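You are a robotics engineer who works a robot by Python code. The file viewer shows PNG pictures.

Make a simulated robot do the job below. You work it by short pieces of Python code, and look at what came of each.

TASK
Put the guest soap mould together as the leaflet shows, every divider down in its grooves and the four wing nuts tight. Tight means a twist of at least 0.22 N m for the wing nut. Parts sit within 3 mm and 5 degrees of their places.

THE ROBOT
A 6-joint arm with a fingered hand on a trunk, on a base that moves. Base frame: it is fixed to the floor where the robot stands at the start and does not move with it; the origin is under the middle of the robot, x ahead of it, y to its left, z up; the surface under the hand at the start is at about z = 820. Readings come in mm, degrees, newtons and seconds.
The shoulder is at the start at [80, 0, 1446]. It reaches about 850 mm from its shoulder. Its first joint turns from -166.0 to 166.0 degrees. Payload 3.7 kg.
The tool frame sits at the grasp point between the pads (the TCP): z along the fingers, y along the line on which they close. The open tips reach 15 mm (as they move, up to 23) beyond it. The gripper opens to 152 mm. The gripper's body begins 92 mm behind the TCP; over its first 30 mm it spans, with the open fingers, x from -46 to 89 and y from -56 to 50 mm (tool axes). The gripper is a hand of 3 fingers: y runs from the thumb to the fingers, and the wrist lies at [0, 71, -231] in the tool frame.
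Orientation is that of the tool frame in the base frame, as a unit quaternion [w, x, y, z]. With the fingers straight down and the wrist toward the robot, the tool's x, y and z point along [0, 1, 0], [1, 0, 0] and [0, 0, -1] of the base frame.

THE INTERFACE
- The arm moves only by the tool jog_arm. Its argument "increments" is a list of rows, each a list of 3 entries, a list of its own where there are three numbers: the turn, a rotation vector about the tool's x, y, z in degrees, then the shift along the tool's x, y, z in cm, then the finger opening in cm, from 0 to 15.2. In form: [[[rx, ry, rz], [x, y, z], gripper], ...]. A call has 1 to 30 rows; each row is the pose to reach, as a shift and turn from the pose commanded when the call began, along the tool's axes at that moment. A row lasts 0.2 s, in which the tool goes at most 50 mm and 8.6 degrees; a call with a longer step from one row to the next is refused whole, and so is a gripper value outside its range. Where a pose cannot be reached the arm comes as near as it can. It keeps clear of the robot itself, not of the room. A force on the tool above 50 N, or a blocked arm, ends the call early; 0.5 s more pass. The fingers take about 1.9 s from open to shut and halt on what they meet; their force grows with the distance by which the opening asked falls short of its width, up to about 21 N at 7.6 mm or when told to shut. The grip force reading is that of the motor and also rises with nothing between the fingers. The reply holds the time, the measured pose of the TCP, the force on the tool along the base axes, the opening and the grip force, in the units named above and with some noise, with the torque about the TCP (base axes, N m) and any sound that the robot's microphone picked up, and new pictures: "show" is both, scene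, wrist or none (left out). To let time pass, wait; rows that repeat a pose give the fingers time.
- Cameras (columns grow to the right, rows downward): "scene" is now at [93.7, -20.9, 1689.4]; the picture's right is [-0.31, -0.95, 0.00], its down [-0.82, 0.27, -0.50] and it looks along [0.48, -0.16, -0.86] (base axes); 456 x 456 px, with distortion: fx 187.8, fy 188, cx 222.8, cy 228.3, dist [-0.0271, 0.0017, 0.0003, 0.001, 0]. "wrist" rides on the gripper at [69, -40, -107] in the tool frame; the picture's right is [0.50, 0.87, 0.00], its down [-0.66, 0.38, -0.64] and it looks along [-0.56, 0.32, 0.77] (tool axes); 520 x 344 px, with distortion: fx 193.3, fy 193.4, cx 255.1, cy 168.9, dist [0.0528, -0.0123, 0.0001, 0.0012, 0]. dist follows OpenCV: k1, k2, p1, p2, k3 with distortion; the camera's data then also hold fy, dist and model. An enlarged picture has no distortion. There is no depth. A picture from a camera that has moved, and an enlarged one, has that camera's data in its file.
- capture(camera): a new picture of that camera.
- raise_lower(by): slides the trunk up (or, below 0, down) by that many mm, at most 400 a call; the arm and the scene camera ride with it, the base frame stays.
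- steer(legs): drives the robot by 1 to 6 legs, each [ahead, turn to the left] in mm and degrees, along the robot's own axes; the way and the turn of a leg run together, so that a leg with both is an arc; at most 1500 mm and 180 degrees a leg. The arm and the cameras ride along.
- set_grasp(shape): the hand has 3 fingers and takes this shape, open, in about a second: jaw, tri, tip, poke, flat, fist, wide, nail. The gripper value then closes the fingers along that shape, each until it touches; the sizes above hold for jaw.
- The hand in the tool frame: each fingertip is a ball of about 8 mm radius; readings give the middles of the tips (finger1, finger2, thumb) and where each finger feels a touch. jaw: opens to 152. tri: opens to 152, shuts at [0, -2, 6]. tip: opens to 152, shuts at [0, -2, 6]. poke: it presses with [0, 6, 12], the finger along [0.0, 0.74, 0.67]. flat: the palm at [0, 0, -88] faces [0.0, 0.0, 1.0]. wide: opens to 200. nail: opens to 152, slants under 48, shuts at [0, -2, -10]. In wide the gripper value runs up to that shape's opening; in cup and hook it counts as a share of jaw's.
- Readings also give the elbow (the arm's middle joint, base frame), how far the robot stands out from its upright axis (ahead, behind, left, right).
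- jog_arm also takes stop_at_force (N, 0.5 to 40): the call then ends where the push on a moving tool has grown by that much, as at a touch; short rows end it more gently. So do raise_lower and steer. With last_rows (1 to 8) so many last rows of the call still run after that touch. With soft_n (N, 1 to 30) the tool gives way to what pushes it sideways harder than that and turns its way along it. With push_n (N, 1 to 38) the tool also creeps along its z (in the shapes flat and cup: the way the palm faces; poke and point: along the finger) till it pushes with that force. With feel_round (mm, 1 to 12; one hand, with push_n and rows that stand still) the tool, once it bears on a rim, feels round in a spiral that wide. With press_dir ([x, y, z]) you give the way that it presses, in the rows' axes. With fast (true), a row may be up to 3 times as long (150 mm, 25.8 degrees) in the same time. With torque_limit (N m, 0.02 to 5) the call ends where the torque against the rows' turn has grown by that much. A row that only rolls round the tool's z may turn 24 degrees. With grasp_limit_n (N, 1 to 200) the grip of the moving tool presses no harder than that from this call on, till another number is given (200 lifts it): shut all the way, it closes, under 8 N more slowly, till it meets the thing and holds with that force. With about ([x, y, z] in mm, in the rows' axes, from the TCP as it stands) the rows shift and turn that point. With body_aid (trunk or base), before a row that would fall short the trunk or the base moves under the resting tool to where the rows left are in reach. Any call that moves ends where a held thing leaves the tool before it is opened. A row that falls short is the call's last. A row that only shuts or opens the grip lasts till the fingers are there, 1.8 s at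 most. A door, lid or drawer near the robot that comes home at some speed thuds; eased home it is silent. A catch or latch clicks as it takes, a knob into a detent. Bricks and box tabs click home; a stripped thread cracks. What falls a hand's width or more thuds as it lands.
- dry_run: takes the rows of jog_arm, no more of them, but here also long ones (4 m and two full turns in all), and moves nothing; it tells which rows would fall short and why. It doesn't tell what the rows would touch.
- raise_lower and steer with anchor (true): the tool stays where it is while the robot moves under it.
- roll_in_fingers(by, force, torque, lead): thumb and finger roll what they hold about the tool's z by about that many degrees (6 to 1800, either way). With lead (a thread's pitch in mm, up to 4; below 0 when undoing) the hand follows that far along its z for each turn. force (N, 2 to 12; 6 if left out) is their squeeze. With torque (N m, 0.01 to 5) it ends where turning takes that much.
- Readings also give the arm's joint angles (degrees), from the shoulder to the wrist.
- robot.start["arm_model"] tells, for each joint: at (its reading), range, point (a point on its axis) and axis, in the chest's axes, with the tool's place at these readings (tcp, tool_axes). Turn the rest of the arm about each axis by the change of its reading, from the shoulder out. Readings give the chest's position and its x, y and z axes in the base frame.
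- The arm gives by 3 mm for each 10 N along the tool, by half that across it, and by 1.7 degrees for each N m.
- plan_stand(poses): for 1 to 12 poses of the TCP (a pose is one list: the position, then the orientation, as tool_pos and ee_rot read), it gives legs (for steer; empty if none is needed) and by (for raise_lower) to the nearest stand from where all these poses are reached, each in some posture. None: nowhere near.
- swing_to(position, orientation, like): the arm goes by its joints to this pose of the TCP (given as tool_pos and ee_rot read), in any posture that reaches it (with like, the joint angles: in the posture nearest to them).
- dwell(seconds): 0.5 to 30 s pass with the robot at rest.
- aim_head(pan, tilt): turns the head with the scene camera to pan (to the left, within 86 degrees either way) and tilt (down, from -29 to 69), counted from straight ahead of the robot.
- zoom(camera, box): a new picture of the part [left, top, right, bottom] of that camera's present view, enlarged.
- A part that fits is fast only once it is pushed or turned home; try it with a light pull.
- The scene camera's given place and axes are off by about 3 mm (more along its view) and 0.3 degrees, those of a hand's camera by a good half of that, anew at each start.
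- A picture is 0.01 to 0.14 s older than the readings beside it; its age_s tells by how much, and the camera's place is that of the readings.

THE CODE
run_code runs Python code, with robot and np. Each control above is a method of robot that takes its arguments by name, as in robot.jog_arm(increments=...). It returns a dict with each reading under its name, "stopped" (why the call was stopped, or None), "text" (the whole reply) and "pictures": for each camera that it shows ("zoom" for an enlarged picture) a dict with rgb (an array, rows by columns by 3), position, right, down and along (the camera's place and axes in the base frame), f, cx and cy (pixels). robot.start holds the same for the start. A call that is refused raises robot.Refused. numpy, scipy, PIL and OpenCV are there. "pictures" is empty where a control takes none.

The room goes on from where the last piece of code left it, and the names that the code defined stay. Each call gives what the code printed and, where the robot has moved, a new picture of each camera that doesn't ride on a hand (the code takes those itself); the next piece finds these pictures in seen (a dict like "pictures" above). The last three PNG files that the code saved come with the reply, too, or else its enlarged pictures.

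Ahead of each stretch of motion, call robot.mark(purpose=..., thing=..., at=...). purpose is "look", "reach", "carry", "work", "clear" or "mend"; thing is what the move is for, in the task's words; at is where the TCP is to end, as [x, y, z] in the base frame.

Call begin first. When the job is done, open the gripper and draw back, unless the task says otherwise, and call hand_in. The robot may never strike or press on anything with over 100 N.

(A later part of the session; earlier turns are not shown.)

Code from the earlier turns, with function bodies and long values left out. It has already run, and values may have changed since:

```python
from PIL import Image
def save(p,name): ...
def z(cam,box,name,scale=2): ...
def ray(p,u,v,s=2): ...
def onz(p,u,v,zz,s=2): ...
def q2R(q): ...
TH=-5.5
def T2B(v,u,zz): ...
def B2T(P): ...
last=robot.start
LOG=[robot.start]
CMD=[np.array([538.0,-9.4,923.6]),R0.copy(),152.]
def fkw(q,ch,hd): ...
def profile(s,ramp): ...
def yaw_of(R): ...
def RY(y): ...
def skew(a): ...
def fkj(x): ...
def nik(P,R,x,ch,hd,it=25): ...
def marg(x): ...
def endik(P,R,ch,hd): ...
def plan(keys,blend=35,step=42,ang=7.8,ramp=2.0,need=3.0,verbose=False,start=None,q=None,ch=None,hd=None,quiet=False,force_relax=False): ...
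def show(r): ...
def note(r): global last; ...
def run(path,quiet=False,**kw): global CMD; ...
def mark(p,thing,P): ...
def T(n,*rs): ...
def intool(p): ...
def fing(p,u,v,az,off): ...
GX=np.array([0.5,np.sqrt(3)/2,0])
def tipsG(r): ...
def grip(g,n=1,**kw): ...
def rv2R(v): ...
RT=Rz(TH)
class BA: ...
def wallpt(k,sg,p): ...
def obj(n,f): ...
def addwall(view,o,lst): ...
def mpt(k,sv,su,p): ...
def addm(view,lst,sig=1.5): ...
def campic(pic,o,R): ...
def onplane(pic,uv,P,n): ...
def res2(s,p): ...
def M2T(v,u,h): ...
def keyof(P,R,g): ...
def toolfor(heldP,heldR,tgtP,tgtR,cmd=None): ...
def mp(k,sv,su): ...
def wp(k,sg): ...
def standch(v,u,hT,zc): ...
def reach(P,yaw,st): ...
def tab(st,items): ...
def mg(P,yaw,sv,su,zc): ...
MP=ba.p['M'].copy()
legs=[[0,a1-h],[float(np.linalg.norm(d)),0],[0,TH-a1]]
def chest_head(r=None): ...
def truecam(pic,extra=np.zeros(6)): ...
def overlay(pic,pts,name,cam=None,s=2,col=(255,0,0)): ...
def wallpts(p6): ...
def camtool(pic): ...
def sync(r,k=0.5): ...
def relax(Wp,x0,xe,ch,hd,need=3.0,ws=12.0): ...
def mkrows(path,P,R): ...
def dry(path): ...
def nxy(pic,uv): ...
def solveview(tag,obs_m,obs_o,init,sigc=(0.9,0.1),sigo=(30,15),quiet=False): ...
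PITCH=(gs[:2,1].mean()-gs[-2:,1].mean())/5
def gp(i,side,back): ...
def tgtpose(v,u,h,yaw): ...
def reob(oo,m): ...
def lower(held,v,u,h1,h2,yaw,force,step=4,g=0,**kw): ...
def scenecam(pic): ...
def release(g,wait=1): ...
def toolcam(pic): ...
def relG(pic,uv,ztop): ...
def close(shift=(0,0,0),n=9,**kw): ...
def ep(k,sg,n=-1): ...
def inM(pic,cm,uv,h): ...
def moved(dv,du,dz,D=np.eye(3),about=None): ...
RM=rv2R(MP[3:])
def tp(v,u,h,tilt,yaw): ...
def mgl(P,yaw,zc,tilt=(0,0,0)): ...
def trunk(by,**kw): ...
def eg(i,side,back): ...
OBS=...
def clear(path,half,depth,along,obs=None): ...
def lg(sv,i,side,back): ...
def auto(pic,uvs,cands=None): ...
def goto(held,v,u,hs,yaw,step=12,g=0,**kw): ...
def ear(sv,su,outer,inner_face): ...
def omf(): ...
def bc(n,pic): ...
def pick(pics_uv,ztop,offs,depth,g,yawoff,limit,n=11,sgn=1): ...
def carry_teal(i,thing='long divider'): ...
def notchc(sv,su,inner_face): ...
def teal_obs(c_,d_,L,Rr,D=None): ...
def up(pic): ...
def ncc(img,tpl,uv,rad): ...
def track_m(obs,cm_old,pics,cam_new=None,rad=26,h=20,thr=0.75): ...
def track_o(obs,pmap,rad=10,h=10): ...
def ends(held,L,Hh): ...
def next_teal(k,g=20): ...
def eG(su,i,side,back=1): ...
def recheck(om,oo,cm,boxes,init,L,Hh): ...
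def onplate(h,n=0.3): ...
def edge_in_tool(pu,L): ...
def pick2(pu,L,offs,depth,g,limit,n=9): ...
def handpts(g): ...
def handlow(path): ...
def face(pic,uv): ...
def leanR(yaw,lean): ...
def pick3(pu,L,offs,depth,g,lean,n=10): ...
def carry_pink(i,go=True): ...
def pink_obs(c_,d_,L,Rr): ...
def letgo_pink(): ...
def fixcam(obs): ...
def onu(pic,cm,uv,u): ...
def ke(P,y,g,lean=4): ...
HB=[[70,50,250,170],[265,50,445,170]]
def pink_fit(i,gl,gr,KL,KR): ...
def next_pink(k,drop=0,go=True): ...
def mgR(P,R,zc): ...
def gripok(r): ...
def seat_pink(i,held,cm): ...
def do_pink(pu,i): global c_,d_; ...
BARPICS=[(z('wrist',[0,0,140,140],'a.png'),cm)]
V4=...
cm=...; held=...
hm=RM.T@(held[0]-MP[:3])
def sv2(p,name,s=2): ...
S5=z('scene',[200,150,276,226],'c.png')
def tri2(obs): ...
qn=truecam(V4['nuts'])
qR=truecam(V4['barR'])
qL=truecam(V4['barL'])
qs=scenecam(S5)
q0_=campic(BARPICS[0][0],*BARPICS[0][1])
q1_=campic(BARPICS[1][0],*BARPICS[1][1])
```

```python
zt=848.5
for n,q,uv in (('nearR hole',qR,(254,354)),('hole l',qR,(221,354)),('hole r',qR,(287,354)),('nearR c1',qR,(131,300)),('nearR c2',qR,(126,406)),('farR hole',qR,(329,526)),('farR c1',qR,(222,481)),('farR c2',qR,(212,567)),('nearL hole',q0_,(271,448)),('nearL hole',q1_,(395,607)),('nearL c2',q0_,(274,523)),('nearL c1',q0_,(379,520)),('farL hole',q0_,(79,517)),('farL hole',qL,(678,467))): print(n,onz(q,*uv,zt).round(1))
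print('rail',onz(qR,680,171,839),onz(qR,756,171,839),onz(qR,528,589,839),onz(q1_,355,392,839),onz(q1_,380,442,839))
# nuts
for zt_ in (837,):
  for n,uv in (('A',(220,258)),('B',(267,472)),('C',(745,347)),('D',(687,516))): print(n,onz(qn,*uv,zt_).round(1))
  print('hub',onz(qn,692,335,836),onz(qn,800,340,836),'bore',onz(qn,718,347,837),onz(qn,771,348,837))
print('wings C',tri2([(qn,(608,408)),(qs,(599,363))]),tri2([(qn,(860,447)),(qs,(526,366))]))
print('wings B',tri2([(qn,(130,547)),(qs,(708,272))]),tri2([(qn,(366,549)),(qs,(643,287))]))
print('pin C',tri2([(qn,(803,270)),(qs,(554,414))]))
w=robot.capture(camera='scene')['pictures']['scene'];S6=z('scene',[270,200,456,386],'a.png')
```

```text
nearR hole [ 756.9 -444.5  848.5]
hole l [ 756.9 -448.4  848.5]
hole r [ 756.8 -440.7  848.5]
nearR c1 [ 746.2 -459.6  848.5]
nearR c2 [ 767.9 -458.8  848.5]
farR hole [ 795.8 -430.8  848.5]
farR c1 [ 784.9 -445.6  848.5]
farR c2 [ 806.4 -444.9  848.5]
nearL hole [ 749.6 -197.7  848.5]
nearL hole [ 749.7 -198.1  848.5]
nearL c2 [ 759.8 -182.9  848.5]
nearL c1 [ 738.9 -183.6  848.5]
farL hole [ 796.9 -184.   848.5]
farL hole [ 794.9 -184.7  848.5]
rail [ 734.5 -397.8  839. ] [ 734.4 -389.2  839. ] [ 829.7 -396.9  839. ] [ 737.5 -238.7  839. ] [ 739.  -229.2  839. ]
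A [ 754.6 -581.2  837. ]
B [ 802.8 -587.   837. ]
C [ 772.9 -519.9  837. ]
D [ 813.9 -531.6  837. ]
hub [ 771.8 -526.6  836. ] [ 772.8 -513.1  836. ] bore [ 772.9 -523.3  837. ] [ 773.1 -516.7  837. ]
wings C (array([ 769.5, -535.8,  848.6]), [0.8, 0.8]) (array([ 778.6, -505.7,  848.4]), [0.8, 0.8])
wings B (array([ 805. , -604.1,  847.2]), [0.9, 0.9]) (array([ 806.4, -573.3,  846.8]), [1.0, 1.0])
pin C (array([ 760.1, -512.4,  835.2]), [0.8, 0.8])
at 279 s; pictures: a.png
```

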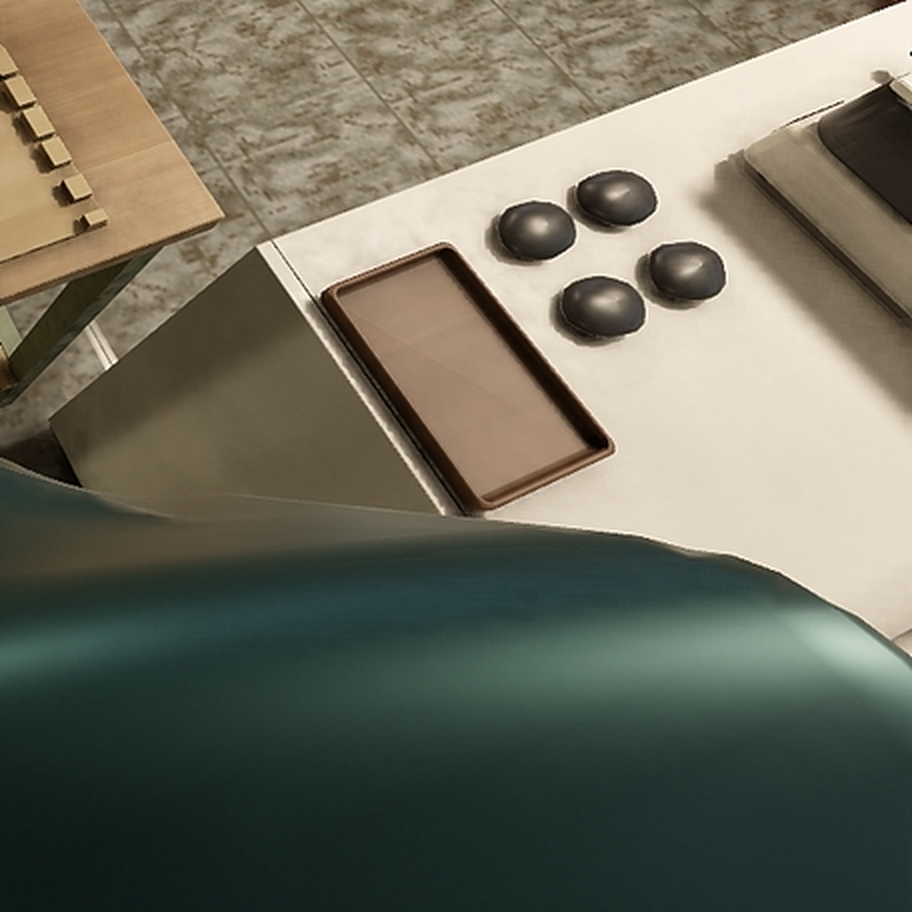

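```python
q6=scenecam(S6)
S0=robot.start['pictures']['scene'];print(S0['position'],S0['along'])
for zz in (850,900,950):
    print(zz,onz(q6,258,247,zz),onz(q6,445,513,zz),onz(q6,905,5,zz))
print('foot',onz(q6,50,420,0),onz(q6,50,420,100),'table corner',onz(q6,224,215,820),'leg',onz(q6,10,400,0),onz(q6,140,255,780))
print({k:v for k,v in robot.start.items() if k not in('pictures','text','arm_model')})
w=robot.capture(camera='wrist')['pictures']['wrist'];sv2(w,'b.png');sv2(S0,'c.png')
print([(l['robot x, y, heading'],l['stands out']) for l in LOG[::12] if 'stands out' in l])
```

```text
[  93.7  -20.9 1689.4] [ 0.5 -0.2 -0.9]
850 [ 304.2 -667.3  850. ] [  71.5 -670.2  850. ] [  306.2 -1468.    850. ]
900 [ 294.1 -632.   900. ] [  77.9 -634.7  900. ] [  296.  -1375.9   900. ]
950 [ 284.  -596.7  950. ] [  84.3 -599.1  950. ] [  285.8 -1283.9   950. ]
foot [ 320.9 -726.3    0. ] [ 310.7 -690.4  100. ] table corner [ 348.6 -677.9  820. ] leg [ 375.8 -676.1    0. ] [ 349.9 -604.2  780. ]
{'stopped': None, 'time_s': 0.0, 'tool_pos': [536.9, -10.1, 923.5], 'ee_rot': [0.0, 0.707, 0.707, -0.001], 'wrist_force': [-0.8, -0.1, 0.3], 'ft_torque': [0.01, 0.01, -0.02], 'finger_gap': 151.9, 'grip_force': 0.1, 'shape': 'jaw', 'fingertips': [[73.0, 41.7, 5.9], [-72.8, 42.6, 5.6], [0.5, -84.6, 6.1]], 'joint angles': [1.0, 50.2, 0.0, 24.9, -0.7, -115.2, -1.1], 'elbow': [363.3, -4.4, 1254.1], 'trunk travel left (down, up)': [-806.0, 34.0], 'robot x, y, heading': [0.3, -2.1, 0.1], 'stands out': [660.0, 268.0, 304.0, 304.0], 'chest position': [0.6, -0.6, 1446.2], 'chest axes': [[1.0, 0.0, 0.0], [0.0, 1.0, 0.0], [0.0, 0.0, 1.0]], 'head pan, tilt': [-18.2, 59.8]}
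[([0.3, -2.1, 0.1], [660.0, 268.0, 304.0, 304.0]), ([0.3, -2.1, 0.1], [567.0, 268.0, 304.0, 325.0]), ([56.0, -152.9, -7.6], [654.0, 268.0, 304.0, 304.0]), ([55.9, -152.9, -7.6], [480.0, 268.0, 304.0, 387.0]), ([55.9, -152.9, -7.6], [502.0, 268.0, 410.0, 304.0]), ([55.9, -152.9, -7.6], [579.0, 268.0, 420.0, 304.0]), ([55.9, -152.9, -7.6], [593.0, 268.0, 304.0, 304.0]), ([55.9, -152.9, -7.6], [537.0, 268.0, 304.0, 304.0]), ([55.9, -152.9, -7.6], [540.0, 268.0, 304.0, 304.0]), ([55.9, -152.9, -7.6], [542.0, 268.0, 304.0, 304.0])]
at 279 s; pictures: b.png, c.png
```

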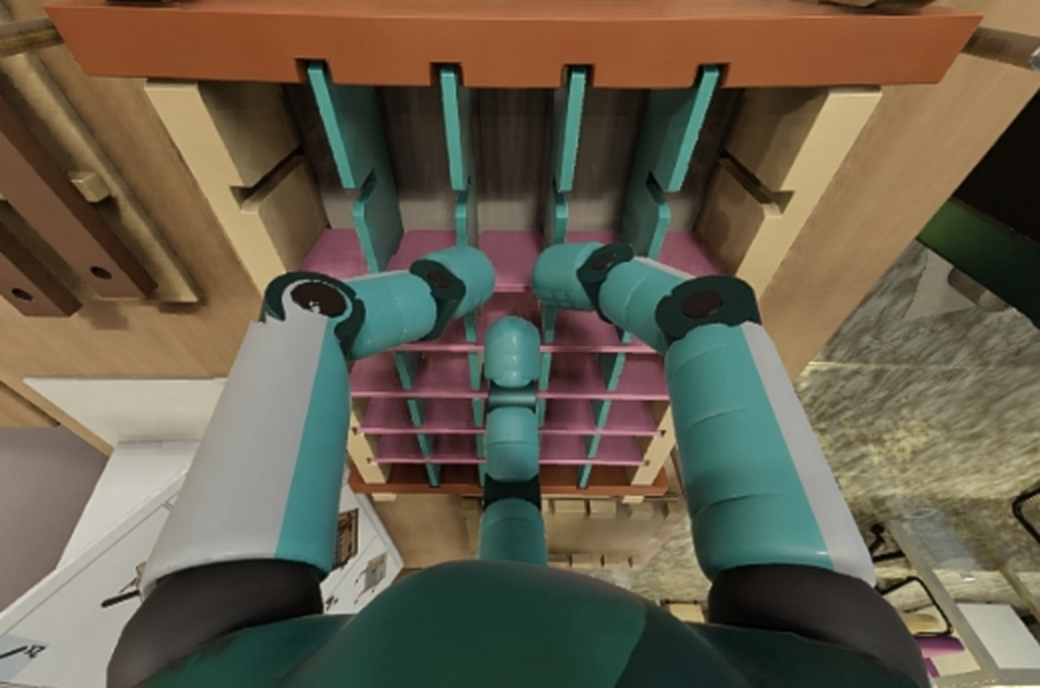

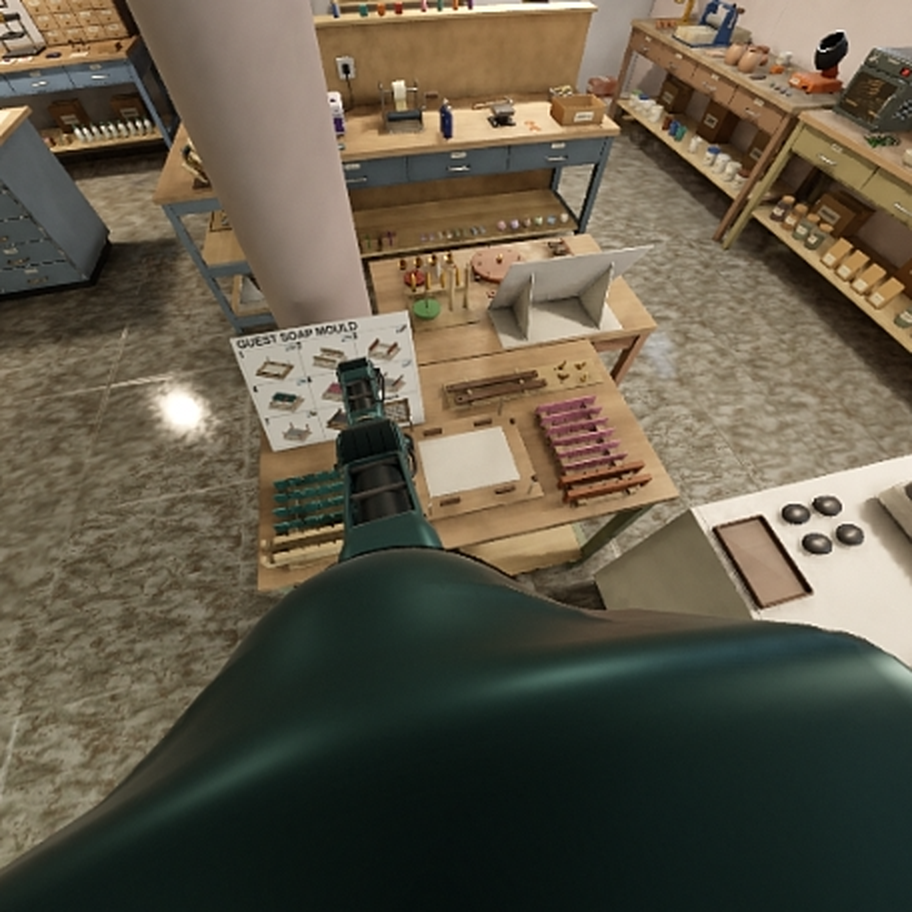

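```python
q00=scenecam(S0)
print('top corner',tri2([(q00,(692,510)),(q6,(258,247))]),'foot',tri2([(q00,(594,579)),(q6,(50,420))]),'table corner',tri2([(q00,(679,495)),(q6,(224,215))]))
b_=z('wrist',[400,20,520,180],'a.png')
for nm in ('F1','F2','F','w2','H1','w0','w1','p1','p2','p3','e_','f_','g_'):
    x=globals()[nm];print(nm,type(x),(list(x.keys())[:6] if isinstance(x,dict) else ''), (np.round(x['along'],2).tolist(),np.array(x['rgb']).shape,x['f']) if isinstance(x,dict) and 'along' in x else '')
```

```text
top corner (array([ 315.9, -713.8,  785.5]), [1.6, 1.6]) foot (array([ 323.8, -759.9,  -87.5]), [6.4, 6.4]) table corner (array([ 348.6, -674.5,  824. ]), [1.2, 1.2])
F1 <class 'dict'> ['position', 'right', 'down', 'along', 'f', 'cx'] ([-0.64, 0.06, -0.77], (344, 520, 3), 193.3)
F2 <class 'dict'> ['position', 'right', 'down', 'along', 'f', 'cx'] ([-0.71, -0.01, -0.7], (344, 520, 3), 193.3)
F <class 'dict'> ['position', 'right', 'down', 'along', 'f', 'cx'] ([-0.64, 0.06, -0.76], (344, 520, 3), 193.3)
w2 <class 'numpy.ndarray'>  
H1 <class 'dict'> ['position', 'right', 'down', 'along', 'f', 'cx'] ([-0.64, 0.06, -0.76], (344, 520, 3), 193.3)
w0 <class 'numpy.ndarray'>  
w1 <class 'numpy.ndarray'>  
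p1 <class 'dict'> ['position', 'right', 'down', 'along', 'f', 'cx'] ([0.48, -0.16, -0.86], (456, 456, 3), 1123.8)
p2 <class 'dict'> ['position', 'right', 'down', 'along', 'f', 'cx'] ([0.48, -0.16, -0.86], (456, 456, 3), 1113.4)
p3 <class 'dict'> ['position', 'right', 'down', 'along', 'f', 'cx'] ([0.48, -0.16, -0.86], (456, 456, 3), 1107.0)
e_ <class 'dict'> ['position', 'right', 'down', 'along', 'f', 'cx'] ([0.27, 0.57, -0.78], (347, 520, 3), 496.4)
f_ <class 'dict'> ['position', 'right', 'down', 'along', 'f', 'cx'] ([0.04, 0.69, -0.72], (347, 520, 3), 1045.2)
g_ <class 'dict'> ['position', 'right', 'down', 'along', 'f', 'cx'] ([0.04, 0.69, -0.72], (347, 520, 3), 1043.9)
at 279 s; pictures: a.png
```

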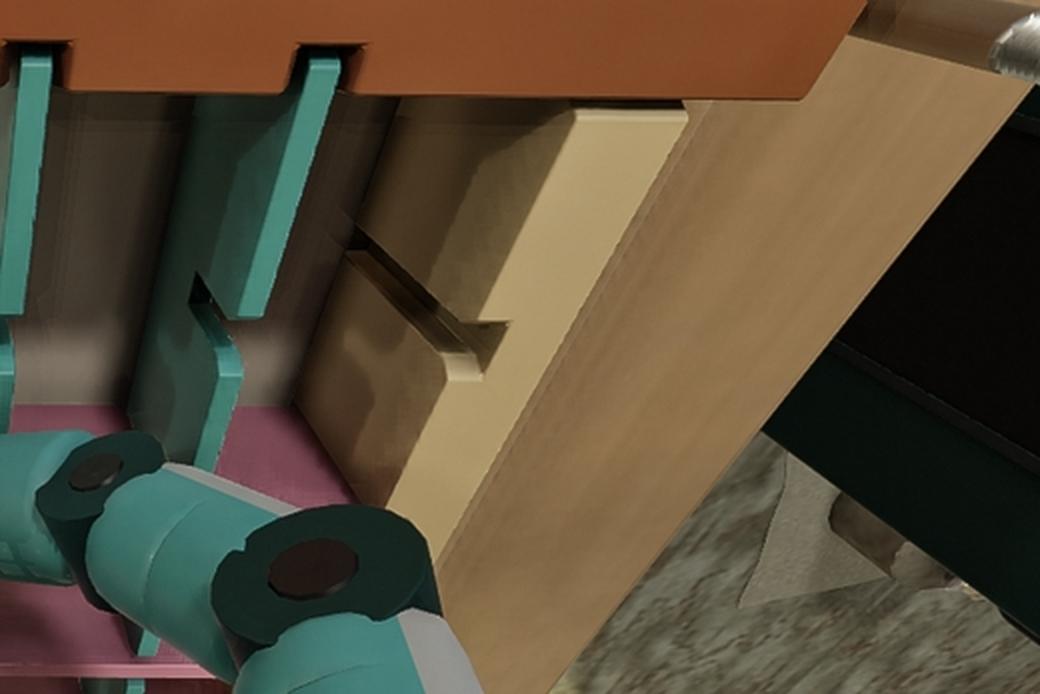

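```python
def mgS(P,R,S,zc,hT=0):
    ch,hd=standch(S[0],S[1],hT,zc);x,e=endik(T2B(*P),R,ch,hd)
    return (int(marg(x)),int(x[2])) if e<0.5 else '-'
for S in ((55,-368),(70,-368),(93,-368)):
    print('robot',S)
    for zc in (1310,1340,1370): print(' pink6',zc,mgS((658,-482,865),leanR(60,4),S,zc),mgS((658,-482,930),leanR(60,4),S,zc),mgS((555,-258,955),leanR(150,4),S,zc))
    for zc in (1120,1160,1200,1240,1280): print(' bars',zc,[mgS((v_,u_,z_),RY(y),S,zc) for v_,u_,y in ((761,-321,-118),(804,-307,-120)) for z_ in (849,)])
    for zc in (1440,1460,1475): print(' right wall',zc,[mgS((555,-286,z_),RY(-30),S,zc) for z_ in (894,925,940)],[mgS((555,-286,z_),leanR(-30,4),S,zc) for z_ in (894,925,940)])
    for zc in (1300,1340,1380,1420): print(' left wall',zc,[mgS((555,-37,z_),RY(-30),S,zc) for z_ in (894,925,940)])
S=(93,-368)
for n,P in (('A',(755,-581)),('B',(803,-587)),('C',(773,-520)),('D',(814,-532))):
    for zc in (1080,1130,1180):
        print(n,zc,[(y,mgS((P[0],P[1],841),RY(y),S,zc)) for y in (-120,-140,-150,-160,-170,-180,-185,150,140,130)])
```

```text
robot (55, -368)
 pink6 1310 (9, 44) (0, 57) (8, 112)
 pink6 1340 (16, 35) (3, 52) (13, 109)
 pink6 1370 - (8, 46) (18, 106)
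 bars 1120 [(27, 37), '-']
 bars 1160 [(31, 33), '-']
 bars 1200 [(20, 22), '-']
 bars 1240 ['-', '-']
 bars 1280 ['-', '-']
 right wall 1440 [(-2, 49), (-9, 58), (-12, 62)] [(-1, 49), (-8, 58), (-12, 62)]
 right wall 1460 [(3, 42), (-4, 53), (-8, 57)] [(3, 41), (-4, 53), (-7, 57)]
 right wall 1475 [(8, 34), (-1, 48), (-4, 53)] [(9, 33), (0, 48), (-4, 53)]
 left wall 1300 [(2, 39), (-2, 46), (-4, 48)]
 left wall 1340 [(13, 24), (4, 37), (1, 41)]
 left wall 1380 ['-', '-', (10, 27)]
 left wall 1420 ['-', '-', '-']
robot (70, -368)
 pink6 1310 (6, 53) (-3, 64) (6, 115)
 pink6 1340 (11, 46) (0, 59) (11, 112)
 pink6 1370 (18, 35) (5, 54) (16, 109)
 bars 1120 [(22, 48), '-']
 bars 1160 [(27, 45), '-']
 bars 1200 [(32, 40), '-']
 bars 1240 [(29, 31), '-']
 bars 1280 ['-', '-']
 right wall 1440 [(-4, 56), (-11, 64), (-14, 68)] [(-4, 56), (-11, 64), (-14, 67)]
 right wall 1460 [(0, 50), (-7, 59), (-10, 63)] [(0, 50), (-7, 59), (-10, 63)]
 right wall 1475 [(3, 44), (-4, 55), (-7, 59)] [(4, 44), (-3, 55), (-7, 59)]
 left wall 1300 [(0, 48), (-4, 53), (-6, 55)]
 left wall 1340 [(7, 38), (1, 46), (-1, 49)]
 left wall 1380 ['-', (9, 35), (5, 40)]
 left wall 1420 ['-', '-', (17, 20)]
robot (93, -368)
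 pink6 1310 (2, 64) (-6, 73) (4, 120)
 pink6 1340 (6, 58) (-2, 69) (9, 117)
 pink6 1370 (12, 50) (1, 65) (14, 114)
 bars 1120 [(16, 61), (30, 34)]
 bars 1160 [(21, 58), (27, 29)]
 bars 1200 [(26, 55), '-']
 bars 1240 [(31, 49), '-']
 bars 1280 [(38, 40), '-']
 right wall 1440 [(-8, 65), (-14, 72), (-17, 75)] [(-8, 65), (-14, 72), (-17, 75)]
 right wall 1460 [(-3, 60), (-10, 68), (-13, 71)] [(-3, 60), (-10, 68), (-13, 71)]
 right wall 1475 [(0, 55), (-7, 64), (-10, 68)] [(0, 55), (-7, 64), (-10, 68)]
 left wall 1300 [(-3, 58), (-7, 63), (-9, 64)]
 left wall 1340 [(2, 51), (-2, 57), (-4, 59)]
 left wall 1380 [(10, 40), (4, 49), (1, 52)]
 left wall 1420 ['-', (12, 36), (9, 42)]
A 1080 [(-120, '-'), (-140, (21, 42)), (-150, (23, 50)), (-160, (25, 55)), (-170, (19, 59)), (-180, (10, 62)), (-185, (5, 63)), (150, (1, 63)), (140, (10, 62)), (130, (19, 59))]
A 1130 [(-120, '-'), (-140, (26, 40)), (-150, (28, 48)), (-160, (30, 53)), (-170, (21, 57)), (-180, (12, 60)), (-185, (7, 61)), (150, (1, 62)), (140, (11, 60)), (130, (21, 58))]
A 1180 [(-120, '-'), (-140, (31, 33)), (-150, (34, 43)), (-160, (35, 49)), (-170, (24, 54)), (-180, (13, 57)), (-185, (8, 58)), (150, (2, 58)), (140, (13, 57)), (130, (24, 54))]
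B 1080 [(-120, '-'), (-140, '-'), (-150, '-'), (-160, '-'), (-170, (17, 19)), (-180, (14, 30)), (-185, (8, 32)), (150, (4, 33)), (140, (16, 29)), (130, (11, 13))]
B 1130 [(-120, '-'), (-140, '-'), (-150, '-'), (-160, '-'), (-170, '-'), (-180, (16, 26)), (-185, (9, 29)), (150, (5, 30)), (140, (18, 24)), (130, '-')]
B 1180 [(-120, '-'), (-140, '-'), (-150, '-'), (-160, '-'), (-170, '-'), (-180, '-'), (-185, '-'), (150, (8, 13)), (140, '-'), (130, '-')]
C 1080 [(-120, (20, 25)), (-140, (22, 47)), (-150, (24, 53)), (-160, (23, 58)), (-170, (14, 61)), (-180, (5, 63)), (-185, (0, 64)), (150, (6, 63)), (140, (15, 61)), (130, (25, 57))]
C 1130 [(-120, (16, 18)), (-140, (27, 45)), (-150, (29, 52)), (-160, (25, 56)), (-170, (16, 60)), (-180, (6, 62)), (-185, (1, 62)), (150, (7, 62)), (140, (17, 59)), (130, (27, 56))]
C 1180 [(-120, '-'), (-140, (33, 40)), (-150, (35, 47)), (-160, (28, 52)), (-170, (18, 56)), (-180, (7, 58)), (-185, (2, 59)), (150, (9, 58)), (140, (19, 55)), (130, (30, 52))]
D 1080 [(-120, '-'), (-140, '-'), (-150, '-'), (-160, (21, 23)), (-170, (19, 33)), (-180, (7, 38)), (-185, (2, 39)), (150, (9, 37)), (140, (20, 32)), (130, (19, 21))]
D 1130 [(-120, '-'), (-140, '-'), (-150, '-'), (-160, (11, 13)), (-170, (21, 30)), (-180, (9, 35)), (-185, (3, 36)), (150, (10, 34)), (140, (22, 29)), (130, '-')]
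D 1180 [(-120, '-'), (-140, '-'), (-150, '-'), (-160, '-'), (-170, '-'), (-180, (11, 26)), (-185, (4, 28)), (150, (13, 25)), (140, '-'), (130, '-')]
at 279 s; pictures: none, as the robot has not moved
```

```python
for S in ((93,-368),(97,-368),(97,-350)):
    print(S)
    for zc in (1060,1100,1140,1180):
        print(' ',zc,[(l,mgS((749,-321,849),leanR(61.7,l),S,zc),mgS((749,-321,890),leanR(61.7,l),S,zc)) for l in (4,6,8)],'far120',[mgS((803,-307,849),RT@rv2R((0,-l,0))@RT.T@RY(120),S,zc) for l in (0,3,6)])
S=(95,-368)
for zc in (1300,1350,1400): print(zc,'right 150',mgS((555,-298,925),leanR(150,6),S,zc),'left 210',mgS((555,-37,925),RY(210),S,zc),'left 30',mgS((555,-53,925),RY(30),S,zc),mgS((555,-53,894),RY(30),S,zc))
for P in ((679,-45),(680,-294),(430,-45),(431,-295)):
    d=np.degrees(np.arctan2(P[1]-S[1],P[0]-S[0]-80));print(P,'dir %.0f'%d)
    for zc in (1150,1200,1250,1300,1350,1400,1470):
        print('  ',zc,[ (lambda m: m[0] if m!='-' else None)(mgS((P[0],P[1],915),RY(d+rel),S,zc)) for rel in (168,150,130,110,90,70,50,30,0)])
```

```text
(93, -368)
  1060 [(4, (-8, 25), (-8, 18)), (6, (-11, 35), (-13, 32)), (8, (-13, 42), (-15, 40))] far120 [(11, 13), (21, 36), (19, 45)]
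  1100 [(4, (-6, 25), (-9, 25)), (6, (-9, 36), (-12, 35)), (8, (-10, 42), (-13, 42))] far120 [(11, 13), (24, 35), (23, 45)]
  1140 [(4, (0, 20), (-6, 26)), (6, (-4, 33), (-9, 36)), (8, (-6, 40), (-10, 42))] far120 ['-', (29, 32), (27, 43)]
  1180 [(4, '-', (0, 20)), (6, (1, 26), (-4, 33)), (8, (-1, 36), (-6, 41))] far120 ['-', (22, 24), (32, 38)]
(97, -368)
  1060 [(4, (-11, 31), (-12, 27)), (6, (-13, 39), (-15, 36)), (8, (-14, 45), (-16, 43))] far120 [(23, 26), (19, 39), (18, 48)]
  1100 [(4, (-8, 31), (-11, 31)), (6, (-10, 39), (-13, 39)), (8, (-11, 45), (-14, 45))] far120 [(24, 26), (23, 39), (21, 47)]
  1140 [(4, (-3, 28), (-8, 31)), (6, (-6, 37), (-10, 39)), (8, (-7, 43), (-11, 45))] far120 [(17, 19), (27, 36), (25, 45)]
  1180 [(4, (6, 13), (-4, 28)), (6, (-1, 31), (-6, 37)), (8, (-2, 39), (-8, 44))] far120 ['-', (28, 30), (30, 41)]
(97, -350)
  1060 [(4, (-11, 34), (-13, 31)), (6, (-13, 42), (-15, 39)), (8, (-14, 47), (-16, 45))] far120 [(22, 31), (19, 42), (18, 50)]
  1100 [(4, (-9, 35), (-12, 34)), (6, (-10, 42), (-13, 42)), (8, (-11, 47), (-14, 47))] far120 [(25, 31), (22, 42), (21, 50)]
  1140 [(4, (-4, 32), (-9, 35)), (6, (-6, 40), (-10, 42)), (8, (-7, 46), (-11, 47))] far120 [(25, 27), (26, 39), (25, 48)]
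  1180 [(4, (1, 24), (-4, 32)), (6, (-1, 35), (-6, 40)), (8, (-3, 42), (-7, 46))] far120 ['-', (32, 34), (30, 44)]
1300 right 150 (8, 122) left 210 (2, 96) left 30 (-26, 47) (-20, 40)
1350 right 150 (18, 116) left 210 (3, 90) left 30 (-15, 35) (-2, 16)
1400 right 150 (28, 110) left 210 (4, 83) left 30 - -
(679, -45) dir 33
   1150 [2, 17, 17, 12, 9, None, None, None, None]
   1200 [3, 19, 22, 16, 14, None, None, None, None]
   1250 [4, 22, 28, 22, None, None, None, None, None]
   1300 [5, 25, 35, 30, None, None, None, None, None]
   1350 [7, 29, 37, None, None, None, None, None, None]
   1400 [9, 33, None, None, None, None, None, None, None]
   1470 [None, None, None, None, None, None, None, None, None]
(680, -294) dir 8
   1150 [0, 4, 1, -4, -11, -20, -28, -36, -41]
   1200 [0, 11, 6, 0, -7, -16, -24, -31, -35]
   1250 [2, 17, 12, 5, -2, -11, -19, -24, -27]
   1300 [3, 20, 19, 11, 2, -5, -12, -16, -16]
   1350 [4, 23, 27, 18, 9, 1, -2, None, None]
   1400 [6, 27, 35, 26, 17, 12, None, None, None]
   1470 [9, 34, 48, 40, None, None, None, None, None]
(430, -45) dir 52
   1150 [-9, -10, -12, -15, -21, -29, -38, -48, -65]
   1200 [-1, -2, -5, -11, -18, -27, -36, -47, -59]
   1250 [0, 6, 1, -5, -14, -23, -33, -43, -51]
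   1300 [2, 15, 9, 0, -8, -18, -28, -37, -43]
   1350 [3, 20, 17, 7, -2, -12, -21, -29, -34]
   1400 [5, 24, 25, 15, 4, -5, -14, -20, -24]
   1470 [8, 30, 38, 26, 15, 6, 0, -5, -7]
(431, -295) dir 16
   1150 [-35, -31, -26, -25, -25, -28, -32, -36, -90]
   1200 [-20, -20, -20, -22, -26, -31, -38, -44, -81]
   1250 [-5, -6, -11, -17, -24, -31, -40, -49, -71]
   1300 [0, 1, 0, -9, -18, -28, -38, -48, -60]
   1350 [4, 9, 9, -1, -12, -23, -33, -42, -50]
   1400 [6, 17, 19, 7, -4, -15, -25, -34, -39]
   1470 [10, 31, 32, 19, 6, -4, -13, -20, -24]
at 279 s; pictures: none, as the robot has not moved
```

```python
def simlegs(p,legs):
    v,u,h=p;out=[]
    for a,t in legs:
        for k in range(40):
            hm=h+t/80;v+=a/40*np.cos(np.radians(hm));u+=a/40*np.sin(np.radians(hm));h+=t/40
            out.append((v,u,h,v+np.hypot(268*np.cos(np.radians(h)),304*np.sin(np.radians(h))),u-np.hypot(304*np.cos(np.radians(h)),268*np.sin(np.radians(h)))))
    return np.array(out)
def robT():
    x,y,h=last['robot x, y, heading'];c=B2T(last['chest position']);p=B2T([x,y,0]);return ((p[0]+c[0])/2,(p[1]+c[1])/2,h-TH)
print(robT(),legs)
legs=[[-22,-88],[192,0],[64,88]]
o=simlegs(robT(),legs);print(o[[39,79,119]].round(1),o[:,3].max(),o[:,4].min())
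i0=[i for i,l in enumerate(LOG) if abs(l['robot x, y, heading'][1])>10][0]
print(LOG[i0-1]['time_s'],LOG[i0-1]['tool_pos'],{k:v for k,v in LOG[i0].items() if k in('time_s','tool_pos','stopped','stands out')});print(LOG[i0]['text'][-500:])
```

```text
(np.float64(69.44952934679719), np.float64(-147.4222604409129), -2.0999999999999996) [[0, np.float64(-69.80506149528617)], [164.31080804811324, 0], [0, np.float64(64.20506149528617)]]
[[  55.6 -133.1  -90.1  359.6 -401.1]
 [  55.3 -325.1  -90.1  359.3 -593.1]
 [  95.5 -366.8   -2.1  363.5 -670.8]] 363.5112487727337 -670.7532438005196
23.4 [457.0, -207.8, 965.8] {'stopped': None, 'time_s': 46.4, 'tool_pos': [456.8, -214.2, 964.8], 'stands out': [516.0, 268.0, 304.0, 304.0]}
0.01, 0.0, 0.02]
finger_gap: 36.9
grip_force: 0.2
shape: tri
fingertips: [[22.8, 13.2, 6.2], [-22.8, 13.3, 5.4], [0.1, -26.4, 6.2]]
joint angles: [13.7, 2.8, 0.0, 114.5, 39.2, -101.6, 118.9]
elbow: [182.0, -183.2, 1106.8]
trunk travel left (down, up): [-806.0, 34.0]
robot x, y, heading: [55.9, -152.9, -7.6]
stands out: [516.0, 268.0, 304.0, 304.0]
chest position: [53.8, -153.9, 1444.8]
chest axes: [[0.992, -0.1265, 0.0], [0.1265, 0.992, 0.0001], [0.0, -0.0001, 1.0]]
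head pan, tilt: [-18.2, 59.8]
at 279 s; pictures: none, as the robot has not moved
```

```python
mark('reach','cross divider',T2B(658,-482.4,867))
r=trunk(60)
r=note(robot.steer(legs=legs,anchor=True));show(r);print(robT(),r['stands out'],r['chest position'])
CMD[0]=np.array(r['tool_pos'],float);CMD[1]=q2R(r['ee_rot'])
```

```text
t 280.7 stopped None | T [ 553.3 -225.6  964.3] yaw 150.7 F(T) [-0.2  0.1  0. ] Tq [-0.03, -0.0, -0.01] gap 15.6 gf 0.1 tips [[14.3, 7.9, 6.5], [-14.2, 8.3, 7.2], [0.3, -15.6, 6.0]]
chest 1309.7 -> 1368.0
t 310.2 stopped None | T [ 552.3 -223.9  966.5] yaw 151.4 F(T) [ 0.6  0.8 -0.4] Tq [-0.03, 0.04, -0.03] gap 15.9 gf 0.1 tips [[14.3, 7.9, 6.5], [-14.2, 8.3, 7.2], [0.3, -15.6, 6.0]]
(np.float64(90.78738930480603), np.float64(-366.9377228402902), -2.6999999999999993) [516.0, 268.0, 304.0, 304.0] [55.1, -374.4, 1368.6]
at 310 s; pictures: scene
```

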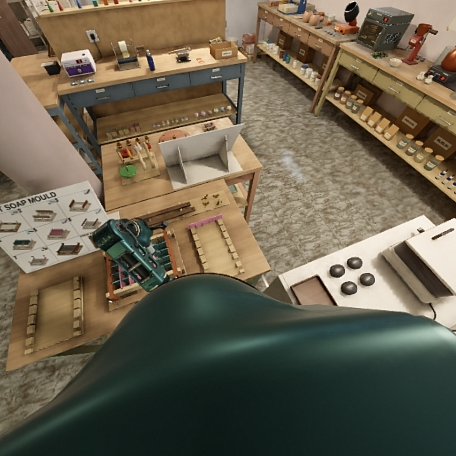

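```python
S7=z('scene',[165,170,241,246],'a.png');S8=z('scene',[250,230,350,330],'b.png')
Tn=B2T(CMD[0]);v=467.4+38.0*5
path=plan([ke(T2B(v,-482.4,922),60.2,15),ke(T2B(v,-482.4,897),60.2,15)],blend=[18]);print(handlow(path))
```

```text
rows 15 relaxed lean 4.3 dev 11 slack 0.0 max dq 6.0 qend [   2.8   39.5   58.5  -37.8 -108.5  -73.6]
[949, 947, 944, 940, 936, 933, 929, 926, 922, 918, 915, 911, 905, 891, 881]
at 310 s; pictures: a.png, b.png
```

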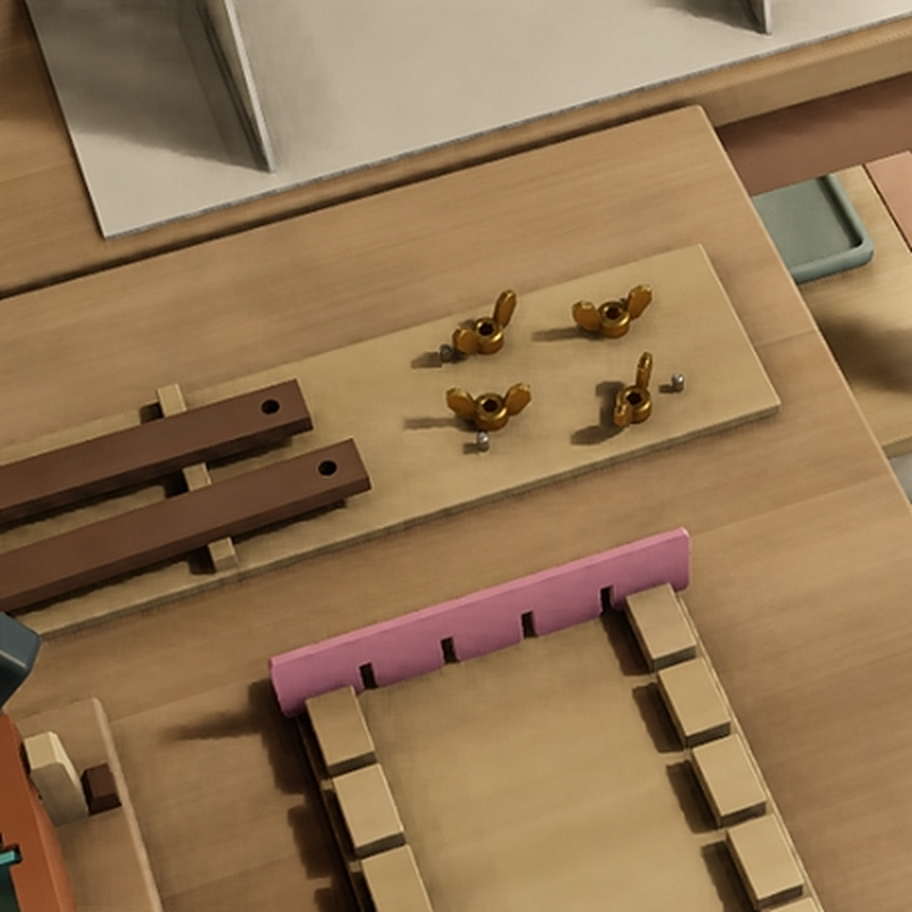

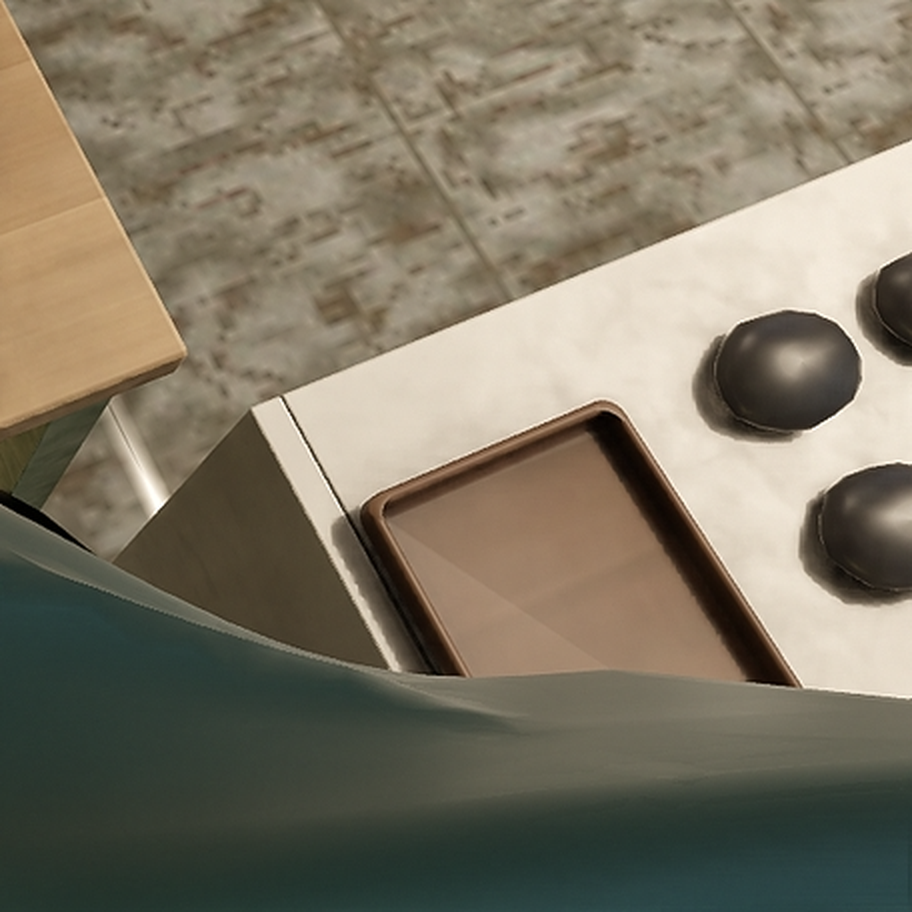

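```python
q7=scenecam(S7);q8=scenecam(S8)
print('counter',tri2([(q8,(252,408)),(q6,(258,247))]))
print('pink ends',onz(q7,274,665,869.3),onz(q7,687,534,869.3))
print('holes',onz(q7,327,468,848),onz(q7,270,407,848))
for n,a,b,c in (('A',(220,258),(704,377),(634,398)),('B',(267,472),(673,299),(612,313)),('C',(745,347),(560,383),(490,405)),('D',(687,516),(548,313),(485,329))): print(n,tri2([(qn,a),(qs,b),(q7,c)]),onz(q7,*c,837))
e=(onz(q7,274,665,869.3)+onz(q7,687,534,869.3))/2
if abs(e[0]-659.7)<6 and abs(e[1]+482.4)<6 and dry(path):
    r=run(path,show='wrist');sync(r,0.7)
    save(r['pictures']['wrist'],'a.png');c_=z('wrist',HB[0],'b.png');d_=z('wrist',HB[1],'c.png')
```

```text
counter (array([ 314.3, -700.3,  803.2]), [0.7, 0.7])
pink ends [ 659.5 -398.2  869.3] [ 660.1 -569.6  869.3]
holes [ 758.8 -445.1  848. ] [ 798.4 -431.2  848. ]
A (array([ 756.7, -581.9,  836.1]), [0.6, 1.0, 0.6]) [ 755.8 -581.1  837. ]
B (array([ 804.2, -588.4,  836.7]), [1.0, 1.1, 0.1]) [ 803.9 -588.2  837. ]
C (array([ 774.5, -521.1,  836.7]), [1.2, 0.9, 0.3]) [ 774.4 -521.3  837. ]
D (array([ 814.7, -532.5,  837.2]), [1.0, 1.0, 0.3]) [ 815.3 -532.4  837. ]
t 313.7 stopped None | T [ 658.9 -483.5  895.5] yaw 60.0 F(T) [-0.   0.2  0.6] Tq [0.03, -0.01, -0.01] gap 15.9 gf 0.0 tips [[14.3, 7.9, 6.5], [-14.2, 8.3, 7.2], [0.3, -15.6, 6.0]]
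    joints allow a turn about the tool's z of: [20.0, -100.0]
sync [array([ 658.9, -483.5,  895.5]), array([ 659.3, -483.2,  896.1])] err [ 1.7 -1.  -1.2] [-0.17, 0.01, -0.23]
at 314 s; pictures: scene, a.png, b.png, c.png
```

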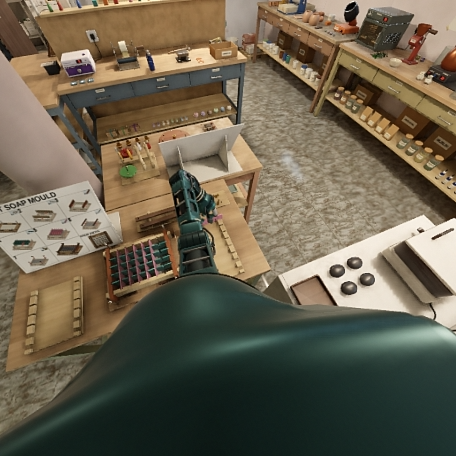

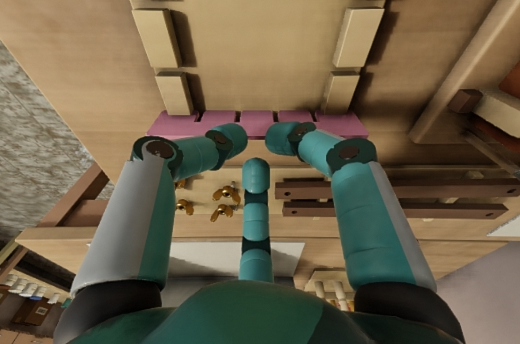

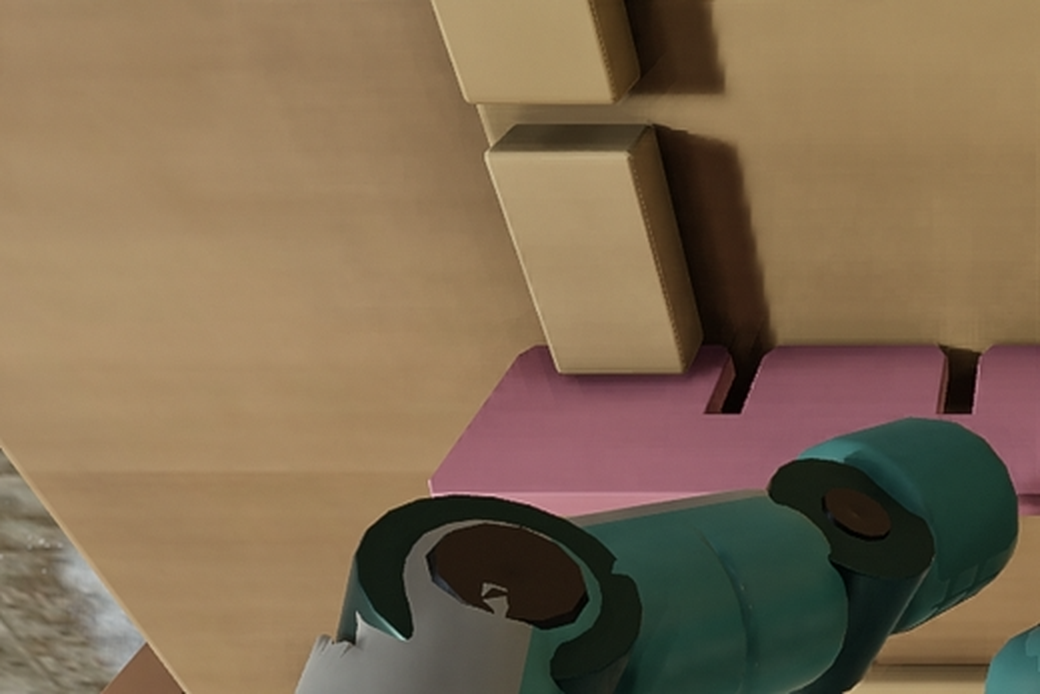

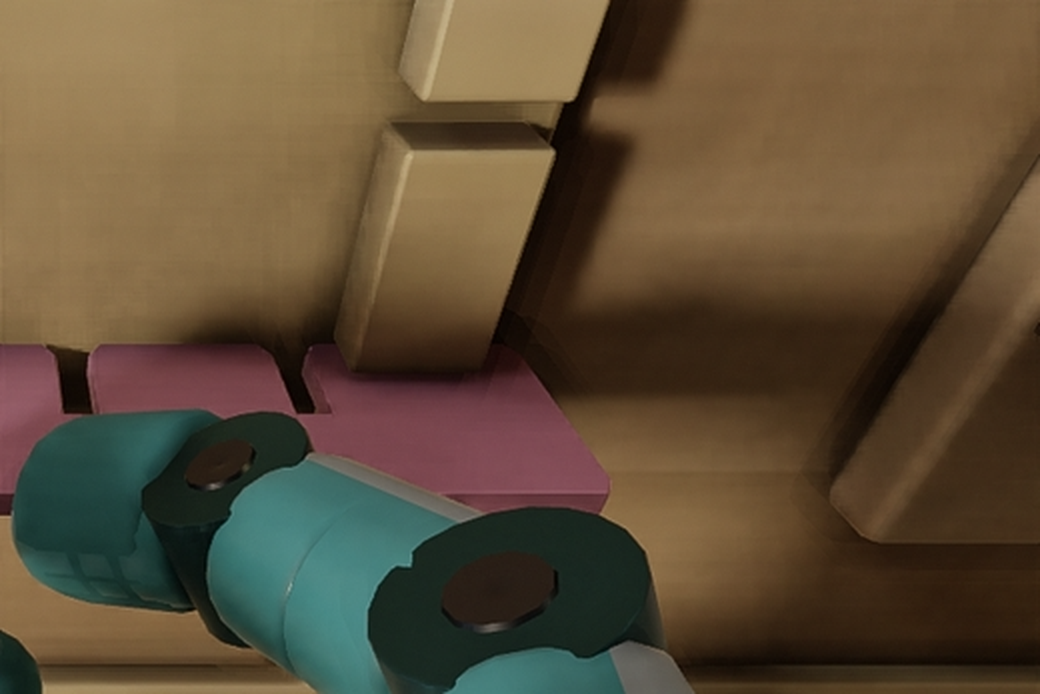

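```python
V5={'nuts':z('wrist',[165,170,255,230],'a.png'),'barR':z('wrist',[262,168,352,228],'n.png'),'barL':z('wrist',[400,165,520,245],'n.png')}
r=pick3([(c_,(430,493)),(d_,(607,494))],170.9,2.3,8.5,15,4,n=9)
if gripok(r):
    sync(r,0.4);Tn=B2T(CMD[0]);k0=keyof(CMD[0],CMD[1],0);tg=M2T(0.3,-2.5*PITCH+0.45-4,92)
    path=plan([(T2B(Tn[0],Tn[1],900),k0[1],0,k0[3]),ke(T2B(Tn[0]-25,Tn[1]+45,950),85,0),ke(T2B(tg[0],tg[1],952),150.2,0),ke(T2B(*tg),150.2,0)],blend=[12,30,14],step=34,ang=7,ramp=2.5,verbose=True)
    print(clear(path,88,41,GX,[o for o in OBS if o[0][1]>-400]))
```

```text
edge [ 1.3  0.8 27.3] dyaw 0.01 goal [ 657.4 -481.8  866.3]
rows 5 exact lean 4.0 dev 0 slack 4.2 max dq 2.1 qend [   2.8   39.9   51.1  -36.5 -103.   -69. ]
t 315.3 stopped None | T [ 656.2 -483.5  866. ] yaw 60.0 F(T) [-0.6  0.7 -0.2] Tq [-0.02, 0.02, -0.01] gap 15.9 gf 0.1 tips [[14.3, 7.9, 6.5], [-14.2, 8.3, 7.2], [0.3, -15.6, 6.0]]
    joints allow a turn about the tool's z of: [50.0, -100.0]
t 317.5 stopped None | T [ 656.3 -483.6  866.1] yaw 60.0 F(T) [-0.3  0.5 -0.2] Tq [0.02, 0.0, 0.02] gap 4.6 gf 21.0 tips [[5.9, 3.0, 4.5], [-9.9, 6.0, 6.3], [0.0, -6.1, 4.1]]
    mean force: [0.13, 0.04, 0.07] | touch: [[2.7, 2.9, 6.5], [-4.9, 3.1, 5.8], [-1.1, -3.2, 3.1]] | joints allow a turn about the tool's z of: [50.0, -100.0]
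[[5.548076211353316, 3.609549882328189, 4.5], [0.24615242270663185, -11.573651497465944, 6.3], [-5.282754963085075, 3.0499999999999994, 4.1]]
sync [array([ 656.3, -483.6,  866.1]), array([ 657.4, -482.3,  867.3])] err [-0.6 -1.1  0.4] [-0.26, -0.04, -0.01]
[ 657.2 -482.3  873.1] 60 lean 4.0 0 [   2.8   39.7   53.   -36.9 -104.3  -70. ]
[ 657.  -481.9  892.9] 60 lean 4.0 0 [   2.7   39.3   57.9  -37.7 -107.9  -73. ]
[ 650.7 -470.6  913. ] 67 lean 3.9 0 [   1.4   36.5   67.7  -39.6 -110.3  -81.7]
[ 643.9 -458.4  926.6] 73 lean 3.9 0 [  -0.1   34.    75.3  -40.8 -111.   -89.4]
[ 637.  -445.5  938.7] 80 lean 3.9 0 [  -1.6   31.9   81.9  -41.4 -111.2  -96.5]
[ 629.7 -430.6  946.7] 87 lean 3.8 0 [  -3.4   29.8   87.5  -41.5 -110.8 -102.6]
[ 622.  -413.5  950.2] 94 lean 3.7 0 [  -5.5   27.8   92.   -41.1 -110.  -107.8]
[ 614.  -394.9  950.5] 100 lean 3.6 0 [  -7.8   25.6   95.8  -40.4 -108.8 -112.1]
[ 606.1 -376.3  950.7] 107 lean 3.4 0 [ -10.2   23.7   99.2  -39.4 -107.6 -116.2]
[ 598.1 -357.7  950.9] 114 lean 3.4 0 [ -12.6   21.9  102.2  -38.1 -106.4 -120.1]
[ 590.1 -339.1  951.1] 121 lean 3.4 0 [ -15.    20.3  105.   -36.5 -105.1 -123.8]
[ 582.1 -320.4  951.3] 128 lean 3.4 0 [ -17.3   18.9  107.4  -34.8 -103.9 -127.4]
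[ 574.2 -301.8  951.5] 134 lean 3.5 0 [ -19.7   17.6  109.6  -32.8 -102.6 -130.8]
[ 566.2 -283.2  951.7] 141 lean 3.7 0 [ -22.    16.4  111.4  -30.7 -101.3 -134.1]
[ 558.2 -264.6  951. ] 148 lean 3.9 0 [ -24.3   15.4  112.9  -28.4  -99.9 -137.3]
[ 555.4 -258.1  936.6] 150 lean 4.0 0 [ -25.    13.9  111.6  -27.4  -96.8 -137.1]
[ 555.4 -258.1  930. ] 150 lean 4.0 0 [ -25.    13.4  110.7  -27.3  -95.6 -136.4]
rows 17 exact lean 4.0 dev 0 slack 0.8 max dq 9.7 qend [ -25.    13.4  110.7  -27.3  -95.6 -136.4]
[99, 99, 99, 99, 99, 99, 99, 99, 25, 25, 25, 25, 26, 26, 25, 11, 4]
at 318 s; pictures: scene, a.png, n.png
```

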